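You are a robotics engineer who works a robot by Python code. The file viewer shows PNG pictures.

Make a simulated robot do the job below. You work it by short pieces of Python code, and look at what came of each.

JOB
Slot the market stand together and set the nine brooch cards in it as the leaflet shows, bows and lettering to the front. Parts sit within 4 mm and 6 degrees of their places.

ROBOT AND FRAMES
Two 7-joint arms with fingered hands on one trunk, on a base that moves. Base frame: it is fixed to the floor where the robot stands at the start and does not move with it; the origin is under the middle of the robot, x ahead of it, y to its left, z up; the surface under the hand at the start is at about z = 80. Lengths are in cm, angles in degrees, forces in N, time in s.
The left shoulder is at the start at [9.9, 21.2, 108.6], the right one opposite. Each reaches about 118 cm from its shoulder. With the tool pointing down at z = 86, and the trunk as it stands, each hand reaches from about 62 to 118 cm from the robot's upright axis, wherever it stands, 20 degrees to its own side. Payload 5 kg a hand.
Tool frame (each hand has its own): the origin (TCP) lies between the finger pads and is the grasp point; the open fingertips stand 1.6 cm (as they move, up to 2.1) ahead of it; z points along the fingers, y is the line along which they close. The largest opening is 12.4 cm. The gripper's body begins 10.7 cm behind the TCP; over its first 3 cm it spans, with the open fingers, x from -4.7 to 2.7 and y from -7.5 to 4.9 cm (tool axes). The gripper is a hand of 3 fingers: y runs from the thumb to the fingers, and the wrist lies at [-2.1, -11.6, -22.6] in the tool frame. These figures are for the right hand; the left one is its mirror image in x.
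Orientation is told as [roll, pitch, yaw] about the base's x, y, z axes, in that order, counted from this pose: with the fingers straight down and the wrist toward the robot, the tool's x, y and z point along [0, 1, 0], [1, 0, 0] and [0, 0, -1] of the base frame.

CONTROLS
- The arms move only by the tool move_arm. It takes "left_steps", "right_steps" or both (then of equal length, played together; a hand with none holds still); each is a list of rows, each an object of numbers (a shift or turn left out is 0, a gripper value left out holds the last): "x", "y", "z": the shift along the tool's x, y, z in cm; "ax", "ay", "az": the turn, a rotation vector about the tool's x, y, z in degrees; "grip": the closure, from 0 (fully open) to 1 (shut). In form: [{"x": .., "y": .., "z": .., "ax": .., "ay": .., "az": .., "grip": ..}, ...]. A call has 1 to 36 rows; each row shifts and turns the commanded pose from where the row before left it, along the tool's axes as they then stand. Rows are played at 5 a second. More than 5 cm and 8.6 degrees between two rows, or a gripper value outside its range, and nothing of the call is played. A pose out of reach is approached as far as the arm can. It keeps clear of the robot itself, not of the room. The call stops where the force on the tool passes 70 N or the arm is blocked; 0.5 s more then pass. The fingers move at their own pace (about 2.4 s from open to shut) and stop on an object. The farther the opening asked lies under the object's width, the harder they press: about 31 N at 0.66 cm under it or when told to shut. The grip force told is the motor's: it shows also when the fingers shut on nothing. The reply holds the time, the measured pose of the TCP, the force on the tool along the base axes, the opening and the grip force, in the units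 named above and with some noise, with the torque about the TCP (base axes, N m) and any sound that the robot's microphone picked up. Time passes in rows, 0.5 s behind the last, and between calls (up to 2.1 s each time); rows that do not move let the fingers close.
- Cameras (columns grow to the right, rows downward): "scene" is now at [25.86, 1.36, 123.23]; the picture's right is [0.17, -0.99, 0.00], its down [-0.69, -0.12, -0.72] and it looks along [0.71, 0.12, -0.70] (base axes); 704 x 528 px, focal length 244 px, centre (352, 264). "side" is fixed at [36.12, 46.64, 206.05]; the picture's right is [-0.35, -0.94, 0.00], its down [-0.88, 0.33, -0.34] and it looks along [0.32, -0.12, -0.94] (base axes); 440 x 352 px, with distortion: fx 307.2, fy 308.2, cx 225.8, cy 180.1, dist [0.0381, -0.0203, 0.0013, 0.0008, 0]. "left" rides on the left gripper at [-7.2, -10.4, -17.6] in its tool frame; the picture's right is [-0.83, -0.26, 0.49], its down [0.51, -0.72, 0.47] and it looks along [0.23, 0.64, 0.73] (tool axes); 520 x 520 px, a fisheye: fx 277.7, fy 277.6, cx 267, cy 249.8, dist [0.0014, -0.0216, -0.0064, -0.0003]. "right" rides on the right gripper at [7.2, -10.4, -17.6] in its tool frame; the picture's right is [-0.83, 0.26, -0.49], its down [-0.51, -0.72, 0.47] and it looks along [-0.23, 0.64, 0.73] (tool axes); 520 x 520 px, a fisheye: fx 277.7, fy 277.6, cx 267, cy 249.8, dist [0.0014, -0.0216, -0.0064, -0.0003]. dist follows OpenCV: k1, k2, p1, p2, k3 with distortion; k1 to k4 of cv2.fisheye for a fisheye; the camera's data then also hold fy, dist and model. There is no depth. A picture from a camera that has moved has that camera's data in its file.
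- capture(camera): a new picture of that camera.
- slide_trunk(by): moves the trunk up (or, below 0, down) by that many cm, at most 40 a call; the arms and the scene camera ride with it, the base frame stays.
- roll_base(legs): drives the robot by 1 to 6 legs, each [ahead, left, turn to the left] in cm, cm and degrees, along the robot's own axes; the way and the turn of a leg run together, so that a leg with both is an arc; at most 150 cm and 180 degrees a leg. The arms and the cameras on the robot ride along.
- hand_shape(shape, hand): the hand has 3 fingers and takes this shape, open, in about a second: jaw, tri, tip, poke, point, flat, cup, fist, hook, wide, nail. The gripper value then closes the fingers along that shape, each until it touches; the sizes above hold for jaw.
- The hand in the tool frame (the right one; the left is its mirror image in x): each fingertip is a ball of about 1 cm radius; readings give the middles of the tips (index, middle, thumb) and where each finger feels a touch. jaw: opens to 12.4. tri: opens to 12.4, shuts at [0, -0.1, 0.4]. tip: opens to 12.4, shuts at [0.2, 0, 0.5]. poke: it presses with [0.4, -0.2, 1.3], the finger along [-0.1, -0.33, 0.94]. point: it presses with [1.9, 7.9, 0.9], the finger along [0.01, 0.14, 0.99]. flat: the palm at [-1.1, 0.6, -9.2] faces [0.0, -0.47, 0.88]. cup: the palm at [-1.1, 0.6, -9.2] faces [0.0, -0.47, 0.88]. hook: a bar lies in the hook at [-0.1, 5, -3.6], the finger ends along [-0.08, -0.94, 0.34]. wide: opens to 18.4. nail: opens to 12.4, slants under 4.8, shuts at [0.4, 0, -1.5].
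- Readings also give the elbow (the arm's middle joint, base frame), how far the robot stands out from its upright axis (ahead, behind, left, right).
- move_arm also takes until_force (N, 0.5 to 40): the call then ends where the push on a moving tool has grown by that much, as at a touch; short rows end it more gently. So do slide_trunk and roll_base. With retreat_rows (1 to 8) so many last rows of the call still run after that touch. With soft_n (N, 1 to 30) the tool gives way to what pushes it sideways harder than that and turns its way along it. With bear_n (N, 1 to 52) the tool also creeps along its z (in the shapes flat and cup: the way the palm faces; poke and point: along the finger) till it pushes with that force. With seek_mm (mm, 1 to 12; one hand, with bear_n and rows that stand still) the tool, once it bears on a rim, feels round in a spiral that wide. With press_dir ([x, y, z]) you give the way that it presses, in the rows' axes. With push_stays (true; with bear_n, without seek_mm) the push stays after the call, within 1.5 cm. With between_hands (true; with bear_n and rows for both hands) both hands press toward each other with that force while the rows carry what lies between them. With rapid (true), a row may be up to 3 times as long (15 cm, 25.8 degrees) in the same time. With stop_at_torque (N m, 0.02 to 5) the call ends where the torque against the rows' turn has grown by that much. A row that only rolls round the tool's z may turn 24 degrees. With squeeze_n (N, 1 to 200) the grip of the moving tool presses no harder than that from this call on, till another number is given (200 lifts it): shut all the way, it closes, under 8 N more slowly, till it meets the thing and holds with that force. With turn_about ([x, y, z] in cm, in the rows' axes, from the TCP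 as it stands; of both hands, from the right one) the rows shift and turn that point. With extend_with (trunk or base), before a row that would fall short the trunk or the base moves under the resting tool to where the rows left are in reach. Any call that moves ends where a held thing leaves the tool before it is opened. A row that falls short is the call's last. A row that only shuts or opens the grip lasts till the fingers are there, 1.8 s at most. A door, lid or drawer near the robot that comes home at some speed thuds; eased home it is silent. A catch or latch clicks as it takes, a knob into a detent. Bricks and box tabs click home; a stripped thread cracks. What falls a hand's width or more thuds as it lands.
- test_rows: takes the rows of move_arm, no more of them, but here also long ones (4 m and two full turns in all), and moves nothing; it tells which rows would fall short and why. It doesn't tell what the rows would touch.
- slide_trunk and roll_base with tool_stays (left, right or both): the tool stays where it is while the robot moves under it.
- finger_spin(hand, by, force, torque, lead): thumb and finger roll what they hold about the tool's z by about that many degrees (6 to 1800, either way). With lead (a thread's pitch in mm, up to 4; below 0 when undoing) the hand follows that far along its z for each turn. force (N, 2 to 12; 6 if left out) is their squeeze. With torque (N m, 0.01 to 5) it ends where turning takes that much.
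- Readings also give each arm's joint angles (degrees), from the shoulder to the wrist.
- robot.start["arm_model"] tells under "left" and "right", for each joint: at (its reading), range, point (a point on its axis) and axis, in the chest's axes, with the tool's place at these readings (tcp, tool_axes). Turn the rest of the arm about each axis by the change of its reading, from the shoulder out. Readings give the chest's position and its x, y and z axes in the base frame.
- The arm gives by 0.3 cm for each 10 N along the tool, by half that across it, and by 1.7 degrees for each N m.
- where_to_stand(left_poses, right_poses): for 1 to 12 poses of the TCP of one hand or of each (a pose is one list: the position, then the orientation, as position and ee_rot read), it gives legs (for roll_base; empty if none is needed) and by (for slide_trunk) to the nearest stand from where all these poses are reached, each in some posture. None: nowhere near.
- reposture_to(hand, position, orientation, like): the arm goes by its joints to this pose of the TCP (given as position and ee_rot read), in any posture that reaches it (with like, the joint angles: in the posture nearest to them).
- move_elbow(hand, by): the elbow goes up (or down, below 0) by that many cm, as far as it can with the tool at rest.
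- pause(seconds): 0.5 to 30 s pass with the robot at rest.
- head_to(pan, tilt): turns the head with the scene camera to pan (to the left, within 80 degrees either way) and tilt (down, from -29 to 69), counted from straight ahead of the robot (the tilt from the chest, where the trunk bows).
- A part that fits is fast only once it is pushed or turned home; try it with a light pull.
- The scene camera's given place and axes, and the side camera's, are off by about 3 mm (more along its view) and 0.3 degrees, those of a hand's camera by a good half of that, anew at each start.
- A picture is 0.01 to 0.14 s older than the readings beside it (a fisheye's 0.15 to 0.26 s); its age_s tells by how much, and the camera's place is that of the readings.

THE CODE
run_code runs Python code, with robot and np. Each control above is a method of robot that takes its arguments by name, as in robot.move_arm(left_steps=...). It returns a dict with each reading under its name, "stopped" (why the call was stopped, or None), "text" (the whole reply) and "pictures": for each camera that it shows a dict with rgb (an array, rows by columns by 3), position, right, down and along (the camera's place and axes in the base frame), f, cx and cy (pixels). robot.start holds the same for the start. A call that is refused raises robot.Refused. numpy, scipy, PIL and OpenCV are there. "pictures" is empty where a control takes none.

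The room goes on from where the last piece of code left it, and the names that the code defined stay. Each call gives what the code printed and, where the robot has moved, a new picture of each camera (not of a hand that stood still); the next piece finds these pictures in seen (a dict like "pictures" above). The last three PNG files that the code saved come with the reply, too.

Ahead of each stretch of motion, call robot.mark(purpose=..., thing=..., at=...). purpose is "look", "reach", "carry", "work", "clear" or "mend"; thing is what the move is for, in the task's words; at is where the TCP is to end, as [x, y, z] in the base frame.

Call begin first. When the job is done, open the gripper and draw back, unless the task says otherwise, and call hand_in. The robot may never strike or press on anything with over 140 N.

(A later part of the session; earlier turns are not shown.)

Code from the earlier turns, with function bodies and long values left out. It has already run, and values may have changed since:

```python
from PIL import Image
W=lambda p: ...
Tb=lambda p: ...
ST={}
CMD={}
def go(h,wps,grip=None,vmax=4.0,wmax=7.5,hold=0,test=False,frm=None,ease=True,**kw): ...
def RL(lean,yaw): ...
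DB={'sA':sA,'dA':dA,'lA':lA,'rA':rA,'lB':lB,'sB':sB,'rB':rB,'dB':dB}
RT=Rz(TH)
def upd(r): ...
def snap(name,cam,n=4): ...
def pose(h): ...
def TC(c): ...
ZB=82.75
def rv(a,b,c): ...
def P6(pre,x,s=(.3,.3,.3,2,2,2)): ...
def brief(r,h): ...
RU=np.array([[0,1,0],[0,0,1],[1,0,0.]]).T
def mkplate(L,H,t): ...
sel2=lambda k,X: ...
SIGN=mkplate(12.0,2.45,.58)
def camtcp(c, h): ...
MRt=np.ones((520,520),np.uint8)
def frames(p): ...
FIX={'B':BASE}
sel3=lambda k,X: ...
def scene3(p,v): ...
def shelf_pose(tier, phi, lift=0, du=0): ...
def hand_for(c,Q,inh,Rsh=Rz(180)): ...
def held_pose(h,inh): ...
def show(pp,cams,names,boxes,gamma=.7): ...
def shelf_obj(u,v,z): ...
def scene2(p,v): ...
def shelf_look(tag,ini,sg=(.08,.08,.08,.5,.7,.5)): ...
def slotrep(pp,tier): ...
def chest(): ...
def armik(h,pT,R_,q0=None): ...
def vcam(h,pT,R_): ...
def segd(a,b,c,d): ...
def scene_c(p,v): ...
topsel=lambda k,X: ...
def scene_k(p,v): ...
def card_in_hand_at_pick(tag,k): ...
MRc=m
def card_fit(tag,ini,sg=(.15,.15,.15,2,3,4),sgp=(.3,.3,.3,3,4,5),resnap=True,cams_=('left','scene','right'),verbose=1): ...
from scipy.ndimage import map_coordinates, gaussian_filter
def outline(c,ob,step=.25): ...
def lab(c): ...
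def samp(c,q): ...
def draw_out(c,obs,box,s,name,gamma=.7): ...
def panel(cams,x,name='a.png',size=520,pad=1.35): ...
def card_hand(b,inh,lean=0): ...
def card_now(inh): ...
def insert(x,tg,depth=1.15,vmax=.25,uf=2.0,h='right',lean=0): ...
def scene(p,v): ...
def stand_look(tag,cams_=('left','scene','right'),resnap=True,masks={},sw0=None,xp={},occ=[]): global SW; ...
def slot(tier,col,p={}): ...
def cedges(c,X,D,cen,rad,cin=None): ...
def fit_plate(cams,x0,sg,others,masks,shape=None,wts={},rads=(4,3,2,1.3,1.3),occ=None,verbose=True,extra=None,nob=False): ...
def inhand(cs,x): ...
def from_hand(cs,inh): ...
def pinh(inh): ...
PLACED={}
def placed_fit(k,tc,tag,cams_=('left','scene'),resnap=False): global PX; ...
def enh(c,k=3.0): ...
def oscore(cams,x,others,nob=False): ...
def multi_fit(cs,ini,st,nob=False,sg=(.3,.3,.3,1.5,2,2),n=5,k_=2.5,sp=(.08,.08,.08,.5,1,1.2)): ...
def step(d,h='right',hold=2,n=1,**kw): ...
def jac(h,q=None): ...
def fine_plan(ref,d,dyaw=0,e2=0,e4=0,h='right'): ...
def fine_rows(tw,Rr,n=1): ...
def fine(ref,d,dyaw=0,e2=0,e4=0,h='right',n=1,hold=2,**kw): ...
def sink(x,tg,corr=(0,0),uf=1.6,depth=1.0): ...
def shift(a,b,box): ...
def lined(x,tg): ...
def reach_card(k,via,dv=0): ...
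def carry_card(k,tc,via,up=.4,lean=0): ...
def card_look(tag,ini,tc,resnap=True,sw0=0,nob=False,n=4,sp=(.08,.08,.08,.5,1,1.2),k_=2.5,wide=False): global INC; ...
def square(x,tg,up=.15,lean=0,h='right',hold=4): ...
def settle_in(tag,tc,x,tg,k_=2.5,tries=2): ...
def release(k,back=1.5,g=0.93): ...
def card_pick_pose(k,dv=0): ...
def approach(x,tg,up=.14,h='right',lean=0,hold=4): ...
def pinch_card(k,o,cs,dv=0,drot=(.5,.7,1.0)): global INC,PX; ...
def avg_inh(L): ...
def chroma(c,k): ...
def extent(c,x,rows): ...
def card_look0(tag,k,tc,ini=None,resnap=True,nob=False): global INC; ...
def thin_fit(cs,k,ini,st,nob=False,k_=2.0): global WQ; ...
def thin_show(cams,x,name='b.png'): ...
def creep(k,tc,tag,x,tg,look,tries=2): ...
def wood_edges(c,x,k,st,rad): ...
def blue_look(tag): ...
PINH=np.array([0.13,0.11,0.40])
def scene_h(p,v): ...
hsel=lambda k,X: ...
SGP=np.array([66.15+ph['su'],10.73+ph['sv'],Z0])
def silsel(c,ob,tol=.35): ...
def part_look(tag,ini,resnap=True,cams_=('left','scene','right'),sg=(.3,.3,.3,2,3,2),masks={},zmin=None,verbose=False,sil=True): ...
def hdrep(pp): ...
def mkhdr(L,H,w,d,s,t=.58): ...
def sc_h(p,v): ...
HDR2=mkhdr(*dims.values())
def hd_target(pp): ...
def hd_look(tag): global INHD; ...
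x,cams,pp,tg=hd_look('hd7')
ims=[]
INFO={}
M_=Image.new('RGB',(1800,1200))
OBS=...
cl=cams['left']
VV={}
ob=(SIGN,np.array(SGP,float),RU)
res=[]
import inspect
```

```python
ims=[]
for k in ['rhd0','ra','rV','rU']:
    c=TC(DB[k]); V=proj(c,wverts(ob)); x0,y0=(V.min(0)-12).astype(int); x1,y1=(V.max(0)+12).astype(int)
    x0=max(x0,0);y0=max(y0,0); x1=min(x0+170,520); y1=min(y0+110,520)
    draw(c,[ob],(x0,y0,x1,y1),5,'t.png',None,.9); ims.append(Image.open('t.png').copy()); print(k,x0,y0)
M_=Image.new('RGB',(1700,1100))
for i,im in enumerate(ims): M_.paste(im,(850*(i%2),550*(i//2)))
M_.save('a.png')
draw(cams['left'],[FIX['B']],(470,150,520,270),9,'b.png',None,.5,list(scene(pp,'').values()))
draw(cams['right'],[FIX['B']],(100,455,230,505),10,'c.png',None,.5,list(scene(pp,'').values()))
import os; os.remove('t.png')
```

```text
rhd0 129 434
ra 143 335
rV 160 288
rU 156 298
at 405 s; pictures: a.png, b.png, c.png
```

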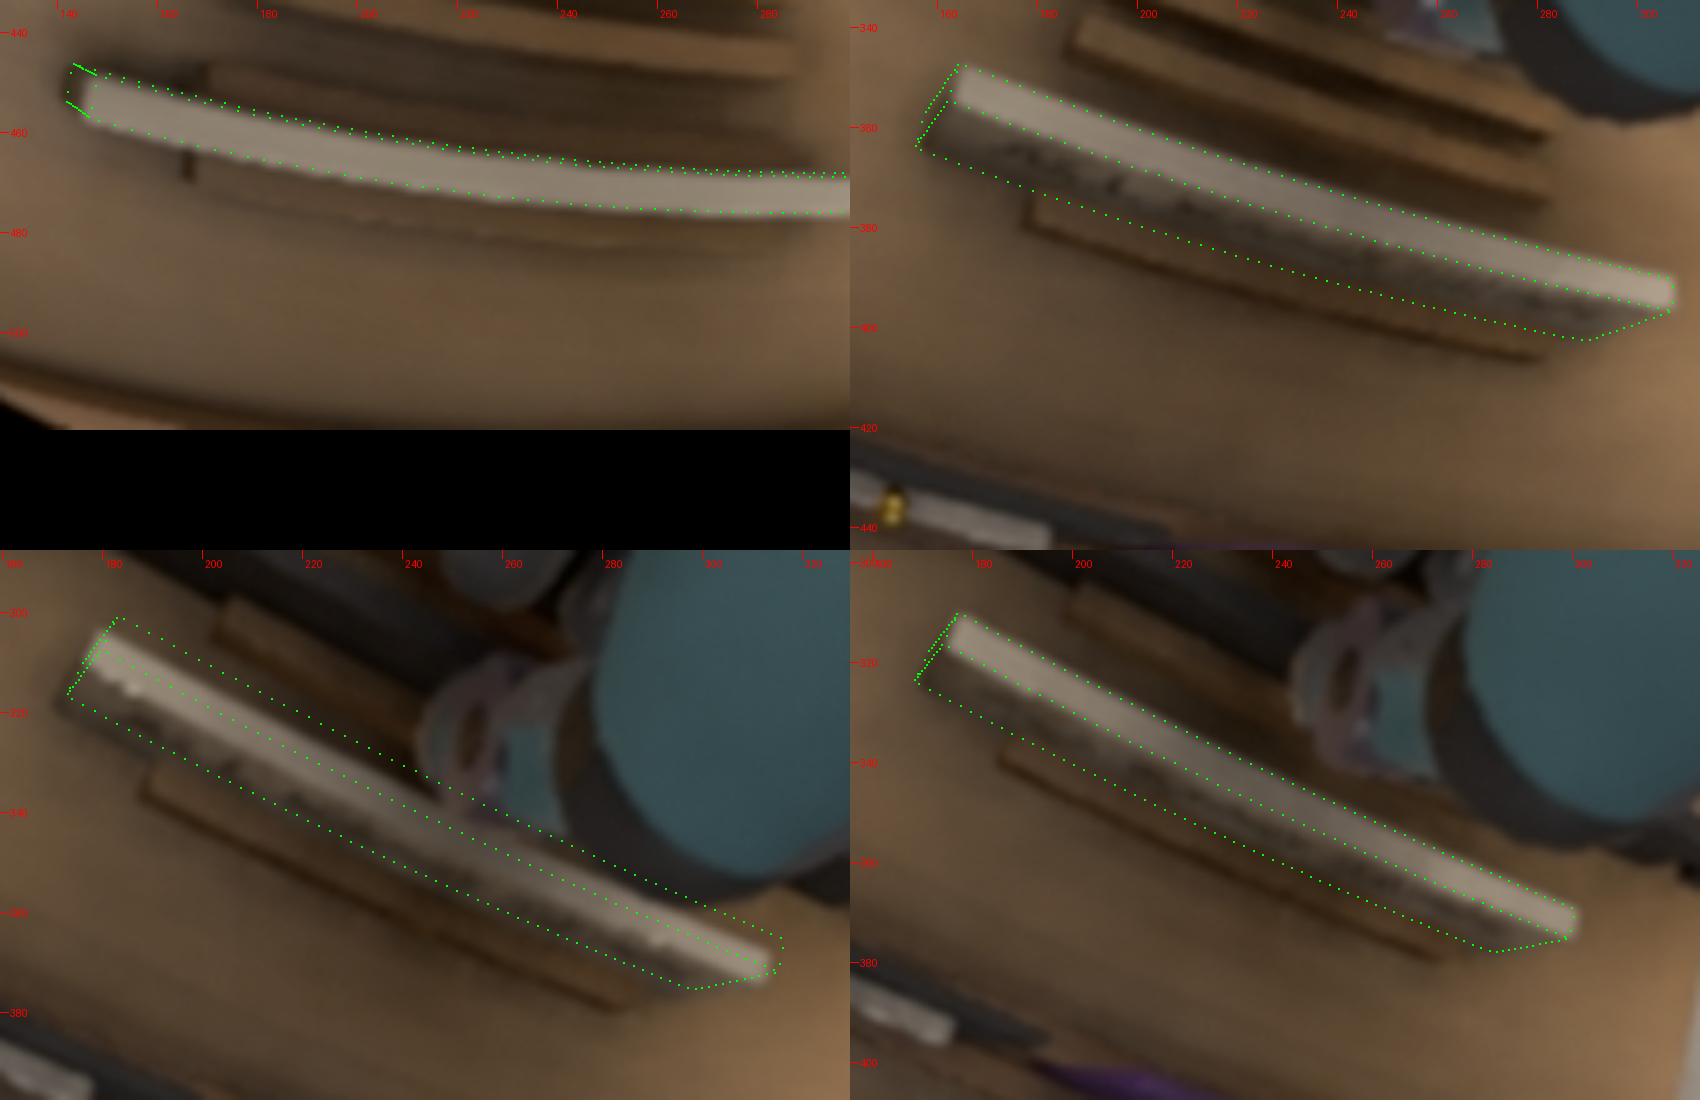

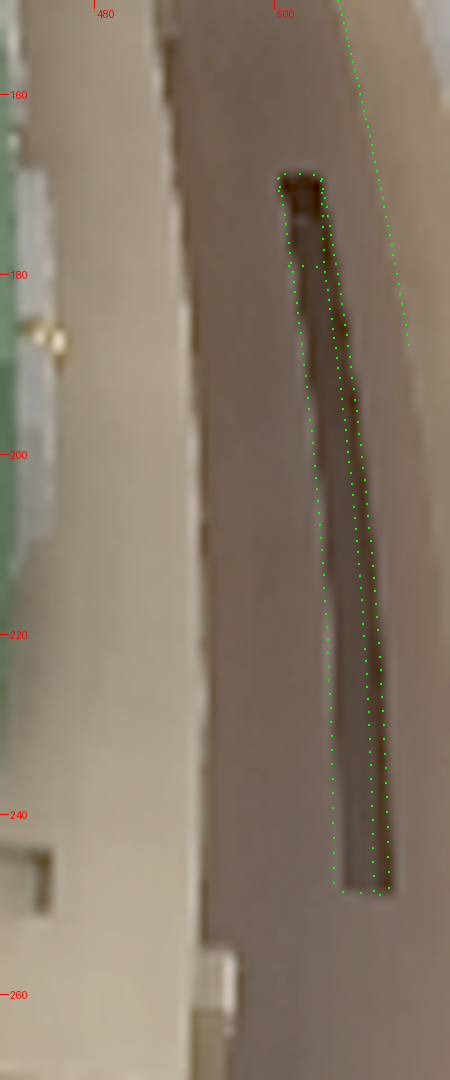

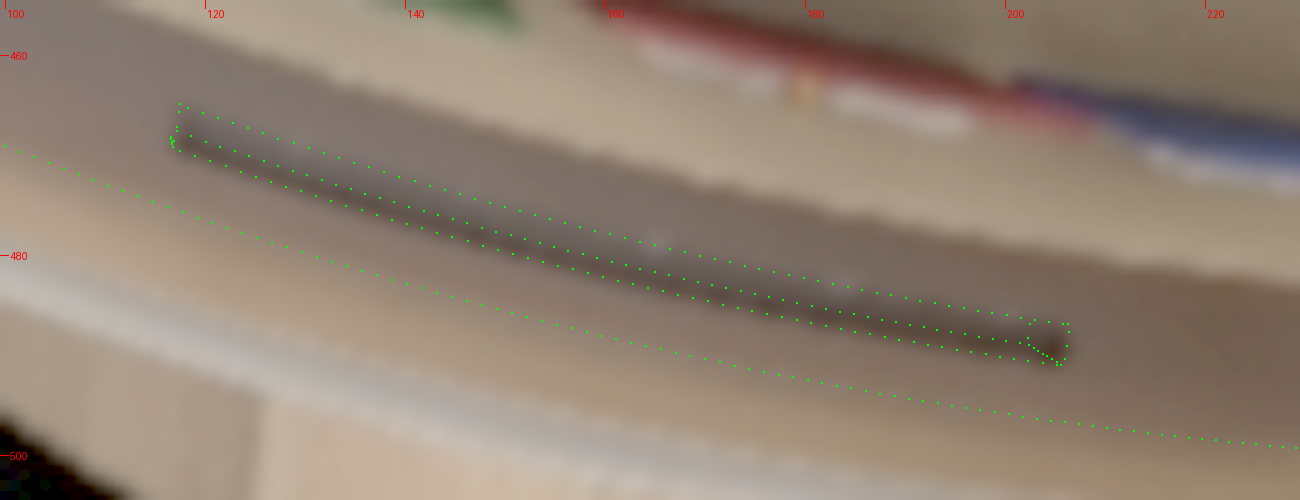

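```python
def prof(c,P0,dirv,ts,along,als):
    g=np.asarray(c['rgb'],float).mean(2)
    X=P0+ts[:,None,None]*np.array(dirv)+als[None,:,None]*np.array(along); q=proj(c,X.reshape(-1,3))
    return map_coordinates(g,[q[:,1],q[:,0]],order=3).reshape(len(ts),len(als)).mean(1)
def plot(curves,ts,name,W_=1400,H_=500):
    im=Image.new('RGB',(W_,H_),'white'); d=ImageDraw.Draw(im); lo=min(c.min() for c in curves); hi=max(c.max() for c in curves)
    X=lambda t:(t-ts[0])/(ts[-1]-ts[0])*(W_-1)
    st=.1 if ts[-1]-ts[0]<4 else .5
    for t in np.arange(np.ceil(ts[0]/st)*st,ts[-1],st): d.line([X(t),0,X(t),H_],fill=(220,220,220)); d.text((X(t)+1,2),'%.1f'%t,fill=(0,0,0))
    for c,col in zip(curves,['red','green','blue','black','orange','purple','cyan','gray']): d.line([(X(t),H_-10-(v-lo)/(hi-lo)*(H_-30)) for t,v in zip(ts,c)],fill=col,width=2)
    im.save(name)
cl=cams['left']; print(cl['position'])
ts=np.arange(50.5,52.5,.02)
plot([prof(cl,np.array([0,v,ZB]),[1,0,0],ts,[0,1,0],np.linspace(-1.2,1.2,25)) for v in (31.3,34,36.5,39)],ts,'a.png')
ts=np.arange(39.4,41.4,.02); c1=prof(cl,np.array([51.47,0,ZB]),[0,1,0],ts,[1,0,0],np.linspace(-.15,.15,5)); plot([c1],ts,'b.png',1400,300)
ts=np.arange(27.4,30.4,.02); c1=prof(cl,np.array([51.47,0,ZB]),[0,1,0],ts,[1,0,0],np.linspace(-.15,.15,5)); plot([c1],ts,'c.png',1400,300)
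print(FIX['B'][0].loops[-1])
```

```text
[ 54.03277577  58.24640151 105.24395339]
[[51.12 28.33]
 [51.82 28.33]
 [51.82 40.45]
 [51.12 40.45]]
at 405 s; pictures: a.png, b.png, c.png
```

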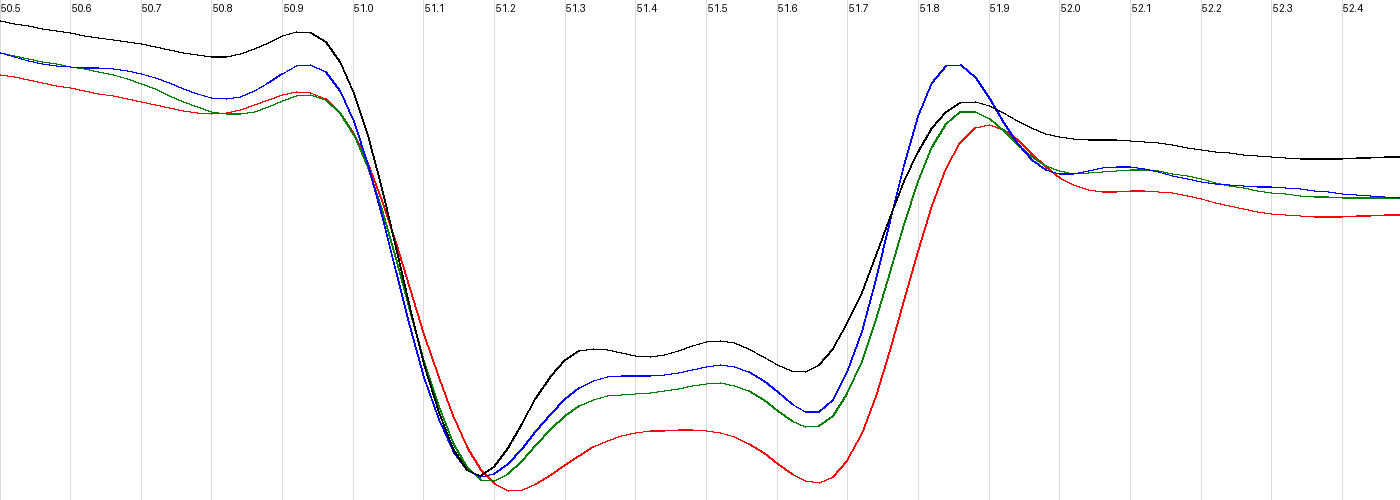

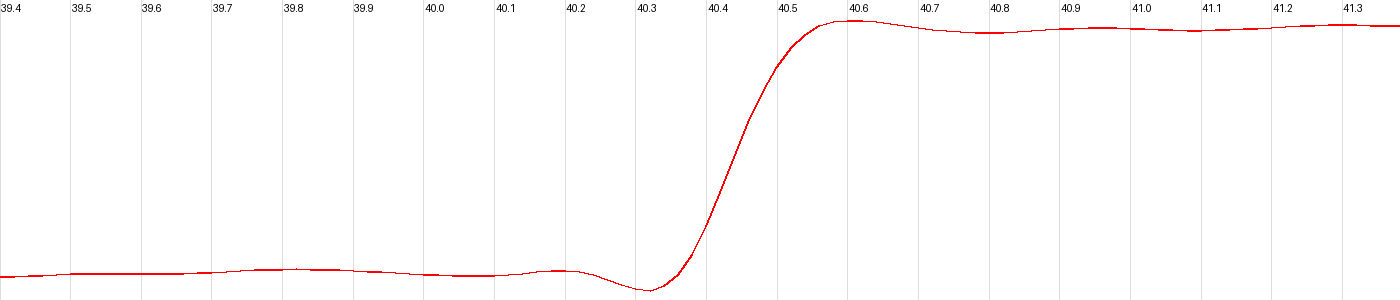

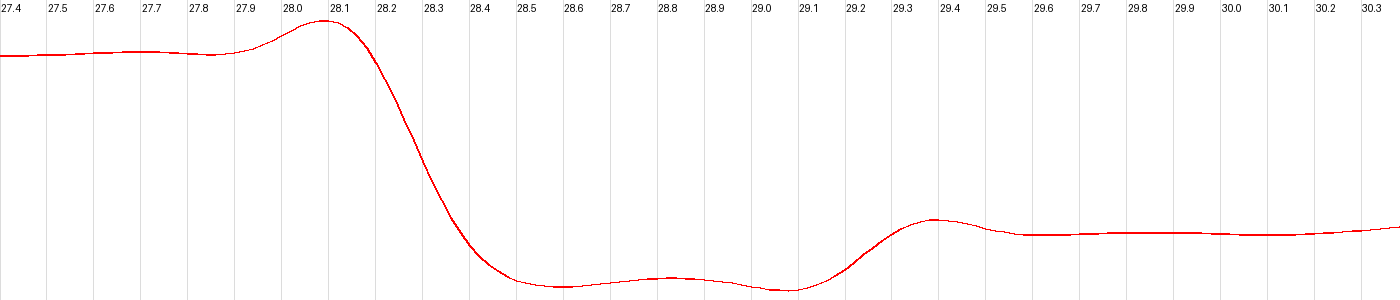

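```python
RSG=RL(15,-8); Rt_=RT.T@RSG
PSG=np.array([66.29,10.71,83.08])-Rt_@[0.2,0,0.41]; print(PSG)
p0,R0_=pose('right'); p=Tb(p0)
WPS=[(p+[0,0,2.7],R0_),(np.array([69.2,31,108.7]),R0_),(np.array([67.5,19,107.8]),RL(10,-8)),(np.array([66.3,12,99.]),RSG),(PSG+[0,0,4.5],RSG),(PSG,RSG)]
go('right',WPS,test=True)
RSL=RT@rv(0,-7,0)@Rt_
go('right',WPS+[(PSG+[0,0,5],RSG),(np.array([52,14,90.]),RSG),(np.array([47,24,88.]),RSL),(np.array([48,34.2,85.6]),RSL),(np.array([51.1,34.2,85.4]),RSL),(np.array([51.1,34.2,84.4]),RSL)],test=True,vmax=15,wmax=20,ease=False)
print(PINH)
ts=np.arange(52.6,54.6,.02)
plot([prof(cl,np.array([0,v,86.99]),[1,0,0],ts,[0,1,0],np.linspace(-1.2,1.2,25)) for v in (31.3,34,36.5,39)],ts,'a.png',1400,300)
```

```text
[66.15699801 10.51194639 83.46882546]
13 every row is in reach
right fingertips at the last pose, as now bent (base frame): [[66.3, -14.7, 83.2], [62.7, -14.8, 90.2], [64.4, -13.9, 82.8]]
7 every row is in reach
right fingertips at the last pose, as now bent (base frame): [[61.1, 12.8, 84.2], [56.8, 13.1, 90.7], [59.2, 13.6, 83.6]]
[0.13 0.11 0.4 ]
at 405 s; pictures: scene, side, a.png
```

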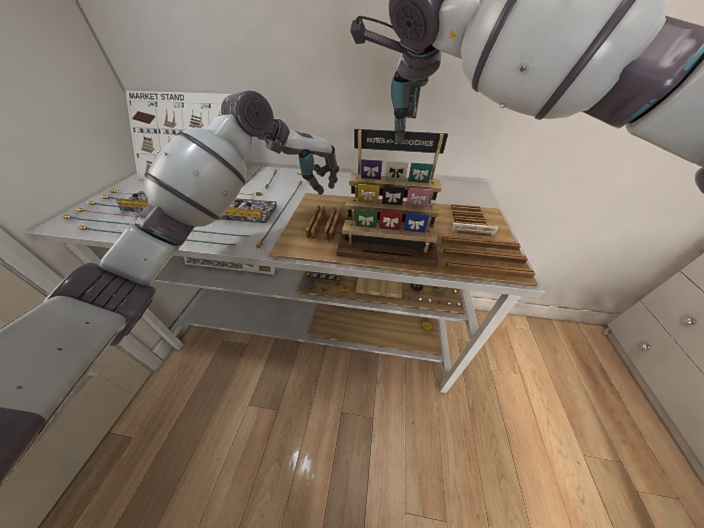

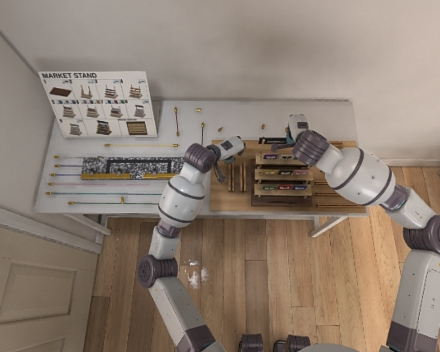

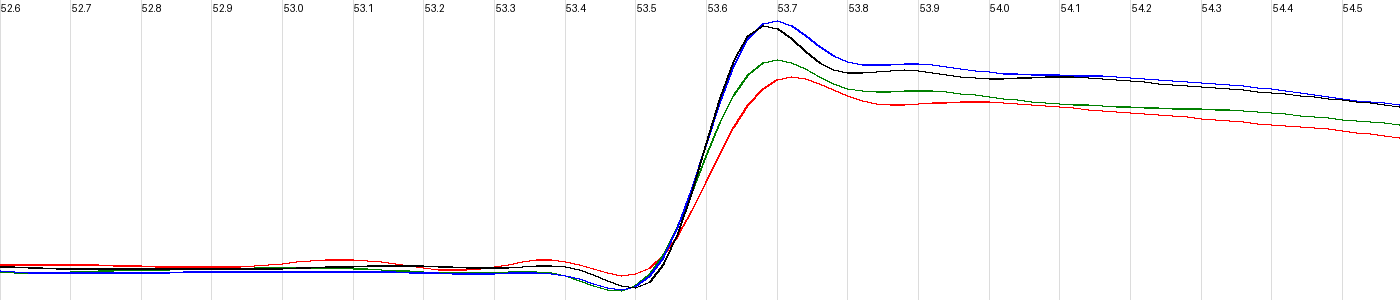

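```python
PLACED['header']=(HDR2,x[:3].copy(),rv(*x[3:])@RU)
p0,R0_=pose('right'); p=Tb(p0)
robot.mark(purpose='clear',thing='header',at=list(W(p+[0,0,3])))
r=upd(robot.move_arm(right_steps=[{'grip':0.87},{'x':0.}])); print('open',r['right_finger_gap'],r.get('right_touch'),r['right_fingertips'])
assert r['right_finger_gap']>1.0
r=go('right',[(p+[0,0,3.0],R0_)],vmax=1.2,ease=False,frm=(p0,R0_))
robot.mark(purpose='reach',thing='sign',at=list(W(PSG)))
r=go('right',[(np.array([69.2,30,109.]),R0_),(np.array([67.5,19,107.8]),RL(10,-8)),(np.array([66.3,12,99.]),RSG),(PSG+[0,0,4.5],RSG),(PSG+[0,0,2.0],RSG)],frm=CMD['right'],vmax=4)
r=go('right',[(PSG,RSG)],frm=CMD['right'],vmax=.5,until_force=3,hold=2,ease=False)
print(r['right_fingertips'],r.get('right_touch'))
for cm in('right','scene','left'): snap(cm[0]+'sg0',cm)
ob=(SIGN,np.array(SGP,float),RU)
c=TC(DB['rsg0']); V=proj(c,wverts(ob)); print(V.min(0),V.max(0))
draw(c,[ob],(160,260,340,390),7,'a.png',None,.8)
draw(TC(DB['ssg0']),[ob],(430,190,530,250),12,'b.png',None,.9)
draw(cams['left']|{'rgb':DB['lsg0']['rgb']},[PLACED['header']],(180,0,350,140),6,'c.png',None,.7)
```

```text
open 1.6 None [[0.28, 1.71, 0.64], [-1.21, -0.4, -5.84], [-0.05, -1.94, 0.28]]
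t=408.0 right T [ 69.31  34.26 107.74] [ 0.9 -5.3 -6.8] F [-0.2 -0.3  0.9] gap 1.58 gf 0.1
t=410.8 right T [66.11 10.43 85.19] [  2.  -14.8  -8.2] F [ 0.3 -0.1  0.1] gap 1.58 gf 0.0
t=412.2 right T [65.99 10.51 83.27] [  2.  -14.9  -8.2] F [-0.2 -0.7 -0.2] Fm [ 0.18  0.15 -0.05] gap 1.58 gf 0.1
[[0.22, 1.79, 0.47], [-1.25, -0.4, -5.68], [-0.05, -1.94, 0.28]] None
[182.36137218 267.00492565] [325.6283698  337.55329367]
at 412 s; pictures: scene, right, side, a.png, b.png, c.png
```

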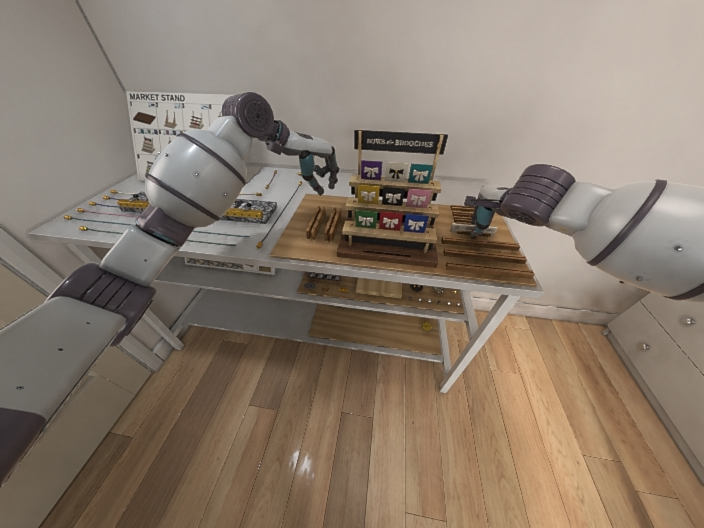

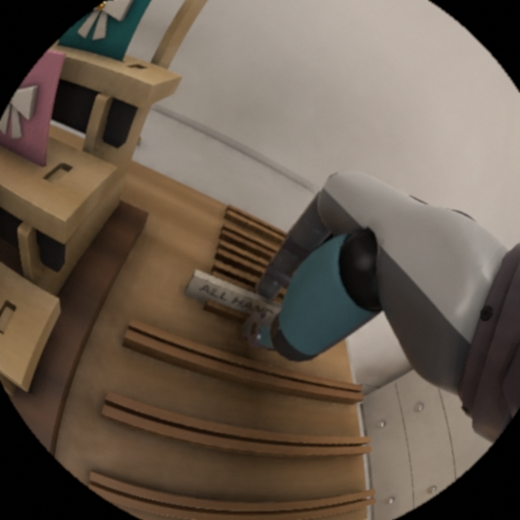

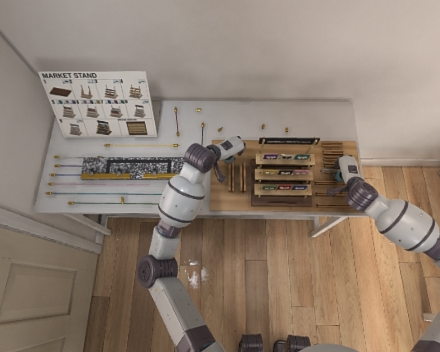

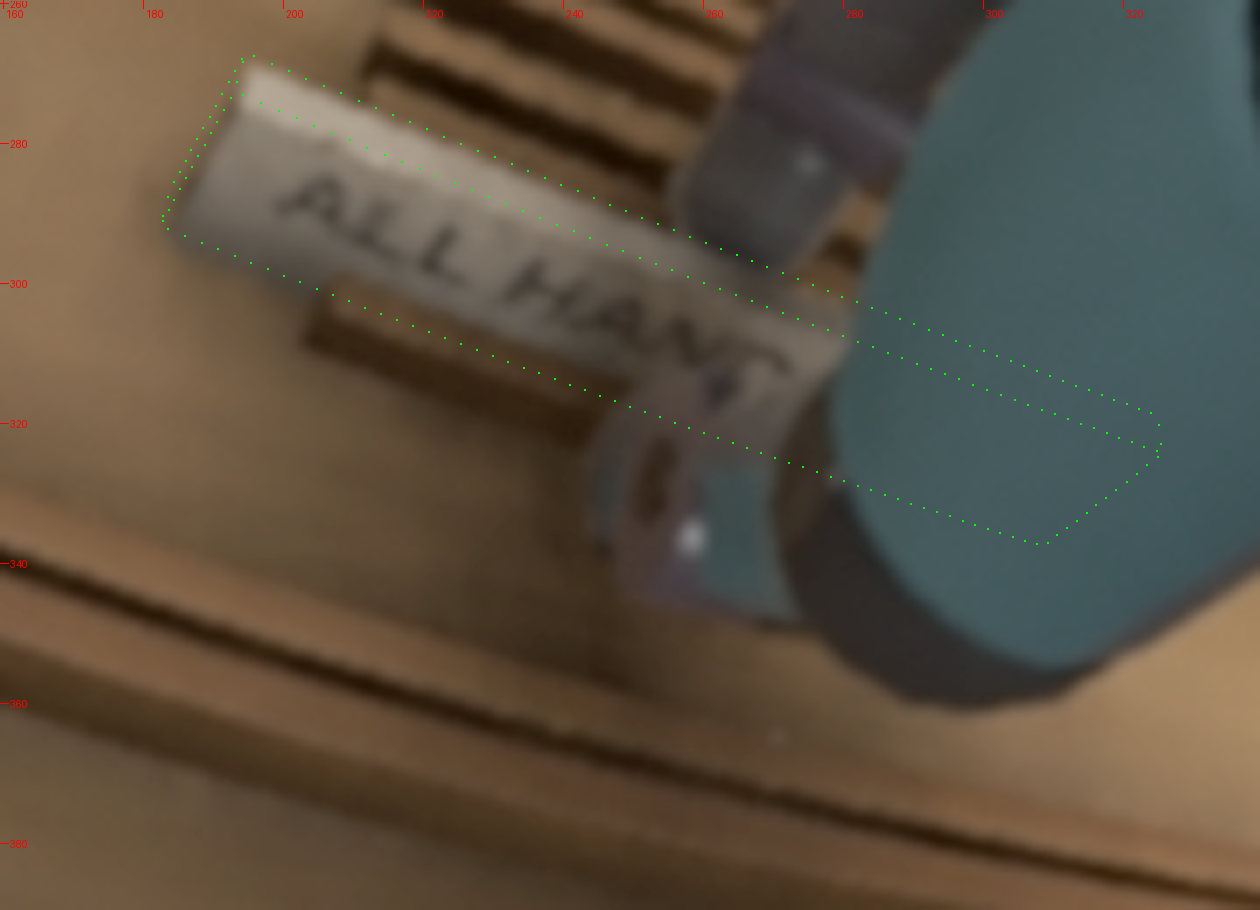

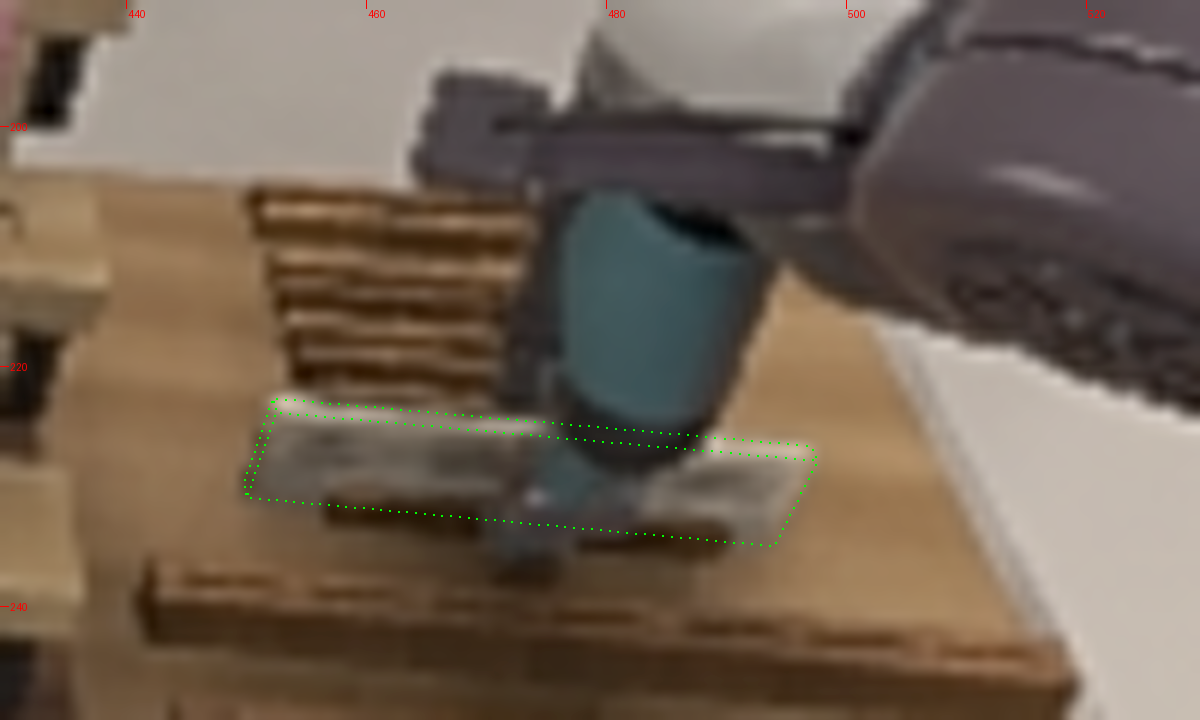

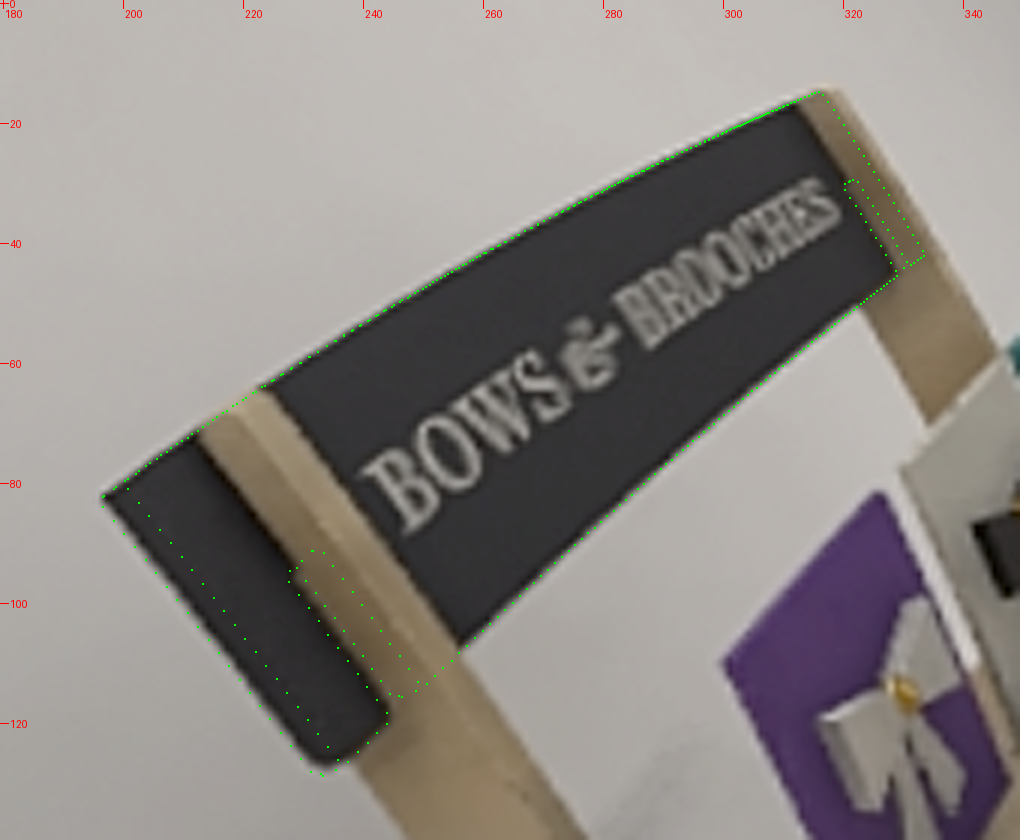

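```python
def sc_s(p,v):
    o={**scene({k:p[k] for k in p if k[0]!='h'},v),**PLACED}
    o['F']=(mkplate(p.get('L',12.0),p.get('H',2.45),p.get('T',.58)),np.array([p['hu'],p['hv'],p['hz']]),rv(p['ha'],p['hb'],p['hc'])@RU); return o
def selS(k,X): return (X[:,2]>81.9) if k=='F' else sel2(k,X)
views={'right':dict(c=TC(DB['rsg0']),mask=MRt,use=['B','S0','S1','S2','GR','F'],sel=selS,sig=(.1,.15)),
       'scene':dict(c=TC(DB['ssg0']),mask=None,use=['B','S0','S1','S2','GR','GL','F'],sel=lambda k,X:(selS(k,X)&(np.abs(X[:,1]-10)>3.5) if k=='F' else sel2(k,X)),rs=.7,w=.6,sig=(.08,.1))}
par={**P6('h',np.r_[SGP,0,0,0],(.15,.15,.03,.1,1.5,.5)),'H':(2.45,.15),'T':(.58,.04),'L':(12,.03),'sw':(-.1,.3)}
ps,cs=solve(views,par,sc_s,rads=(3,2,1.5))
pt,Rt=camtcp(cs['right'],'right'); print('tcp',pt.round(2),R2e(Rt).round(1),'reading',[Tb(upd(robot.capture(camera='scene')) and pose('right')[0]).round(2) for i in range(1)])
o=sc_s(ps,''); tips=np.array(ST['right_fingertips']); print('tips',(tips@Rt.T+pt).round(2))
draw(cs['right'],[o['F']],(160,250,320,360),8,'a.png',MRt,.8)
draw(cs['right'],[o[k] for k in('B','S0','S1','GR')],(0,40,260,480),2.5,'b.png',None,.8,list(o.values()))
```

```text
hu=66.29(0.10) hv=10.60(0.03) hz=81.12(0.03) ha=-0.00(0.10) hb=-0.67(1.34) hc=0.04(0.36) H=2.44(0.10) T=0.62(0.02) L=11.99(0.03) sw=0.16(0.08)
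   right [-0.12  0.09  0.16 -0.12 -0.08 -0.02]
   scene [-0.07  0.01  0.05 -0.01  0.01 -0.02]
   {'right:B': '77/0.12', 'right:S0': '55/0.25', 'right:S1': '90/0.25', 'right:S2': '113/0.26', 'right:GR': '165/0.26', 'right:F': '47/0.12', 'scene:B': '246/0.19', 'scene:S0': '305/0.19', 'scene:S1': '214/0.17', 'scene:S2': '211/0.17', 'scene:GR': '202/0.30', 'scene:GL': '174/0.22', 'scene:F': '56/0.41'}
tcp [65.89 10.49 83.41] [  2.  -15.   -8.3] reading [array([65.99, 10.51, 83.27])]
tips [[67.75 10.46 83.42]
 [63.85  9.33 88.74]
 [64.1  10.71 82.63]]
at 412 s; pictures: a.png, b.png
```

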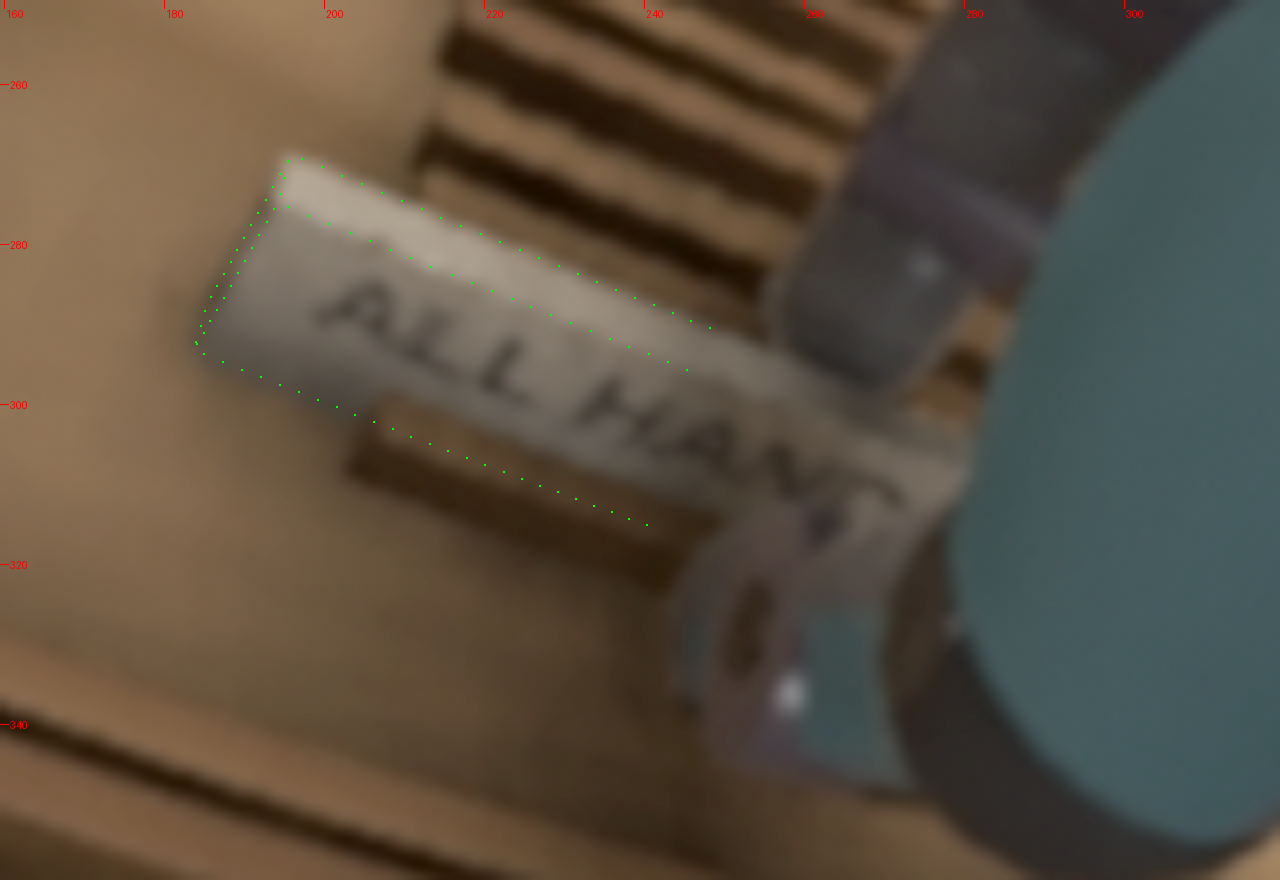

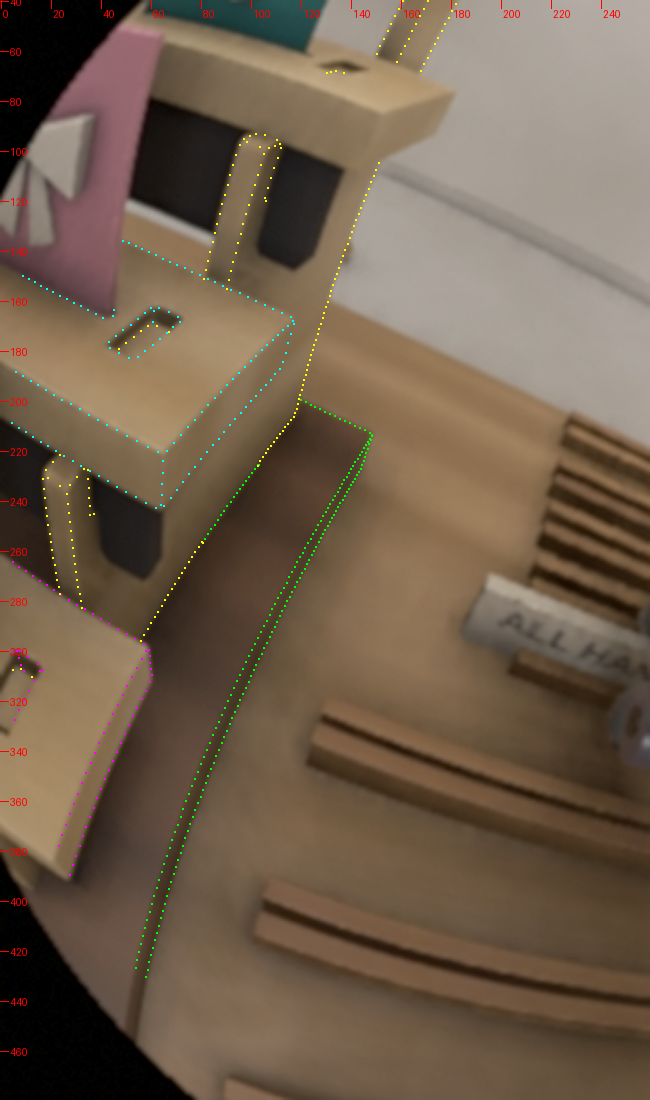

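```python
p0,R0_=pose('right'); d=R0_.T@W(np.array([.3,-.03,.05]))/2
row={'x':float(d[0]),'y':float(d[1]),'z':float(d[2])}
r=upd(robot.move_arm(right_steps=[row,row,{'grip':1.0},{'x':0.},{'x':0.}],squeeze_n=11)); brief(r,'right'); print(r['right_fingertips'],r.get('right_touch'))
assert r['right_grasp_force']>8 and r['right_finger_gap']>0.02
robot.mark(purpose='carry',thing='sign',at=list(W([51.15,34.25,84.4])))
p0,R0_=pose('right'); p=Tb(p0)
r=go('right',[(p+[0,0,2.4],R0_)],vmax=.8,hold=2,frm=(p0,R0_)); print(r['right_fingertips'],r.get('right_touch'))
for cm in('right','scene'): snap(cm[0]+'sg1',cm)
SIGN2=mkplate(12.0,2.42,.6); HELD=[SIGN2,RU,[0,0,0]]
def sc_s(p,v): return {**scene(p,v),**PLACED}
views={'right':dict(c=TC(DB['rsg1']),mask=MRc,use=['B','S0','S1','S2','GR','F'],sel=lambda k,X:np.ones(len(X),bool) if k=='F' else sel2(k,X),sig=(.1,.15)),
       'scene':dict(c=TC(DB['ssg1']),mask=None,use=['B','S0','S1','S2','GR','GL','F'],sel=lambda k,X:(np.abs(X[:,1]-9.5)>4 if k=='F' else sel2(k,X)),rs=.7,w=.6,sig=(.08,.1))}
ps,cs=solve(views,{**P6('h',[66.29,10.6,83.52,0,0,0],(.2,.15,.2,1.5,3,1.5)),'sw':(0,.3)},sc_s,rads=(4,3,2,1.5))
x=np.array([ps['h'+k] for k in 'uvzabc']); INSG=inhand(cs,x); print(x.round(2),pinh(INSG))
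o=sc_s(ps,''); draw(cs['right'],[o['F']],(160,250,320,360),8,'a.png',MRc,.8); draw(cs['scene'],[o['F']],(430,180,530,250),12,'b.png',None,.8)
```

```text
t=414.6 right T [66.25 10.41 83.5 ] [  2.  -14.8  -8.2] F [-2.7  0.4  1.3] Fm [-2.17 -0.02  0.81] gap 0.03 gf 10.9
    {'right_touch': [[0.34, 0.25, 0.36], None, [0.07, -0.62, 0.58]]}
[[0.33, 0.79, 0.69], [-1.17, -0.35, -6.78], [0.03, -1.29, 0.31]] [[0.34, 0.25, 0.36], None, [0.07, -0.62, 0.58]]
t=416.1 right T [66.45 10.32 85.82] [  2.  -14.9  -8.2] F [-1.1  0.5 -0.6] Fm [ 0.07 -0.11  0.25] gap 0.0 gf 11.1
    {'right_touch': [[0.13, 0.15, 0.39], None, [0.02, -0.54, 0.54]]}
[[0.33, 0.79, 0.69], [-1.18, -0.44, -7.05], [0.03, -1.29, 0.31]] [[0.13, 0.15, 0.39], None, [0.02, -0.54, 0.54]]
hu=66.38(0.09) hv=10.50(0.04) hz=83.55(0.12) ha=-0.24(0.79) hb=0.10(0.86) hc=0.89(0.75) sw=0.04(0.08)
   right [-0.09  0.02  0.05 -0.12 -0.1  -0.05]
   scene [-0.08  0.02  0.06 -0.03 -0.01  0.01]
   {'right:B': '73/0.13', 'right:S0': '56/0.26', 'right:S1': '81/0.25', 'right:S2': '122/0.25', 'right:GR': '195/0.25', 'right:F': '71/0.15', 'scene:B': '246/0.19', 'scene:S0': '303/0.19', 'scene:S1': '214/0.18', 'scene:S2': '212/0.18', 'scene:GR': '199/0.31', 'scene:GL': '171/0.22', 'scene:F': '66/0.41'}
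[66.38 10.5  83.55 -0.24  0.1   0.89] [ 0.1  -0.62  2.27] [  2.1 -15.   -9.2]
at 416 s; pictures: scene, right, side, a.png, b.png
```

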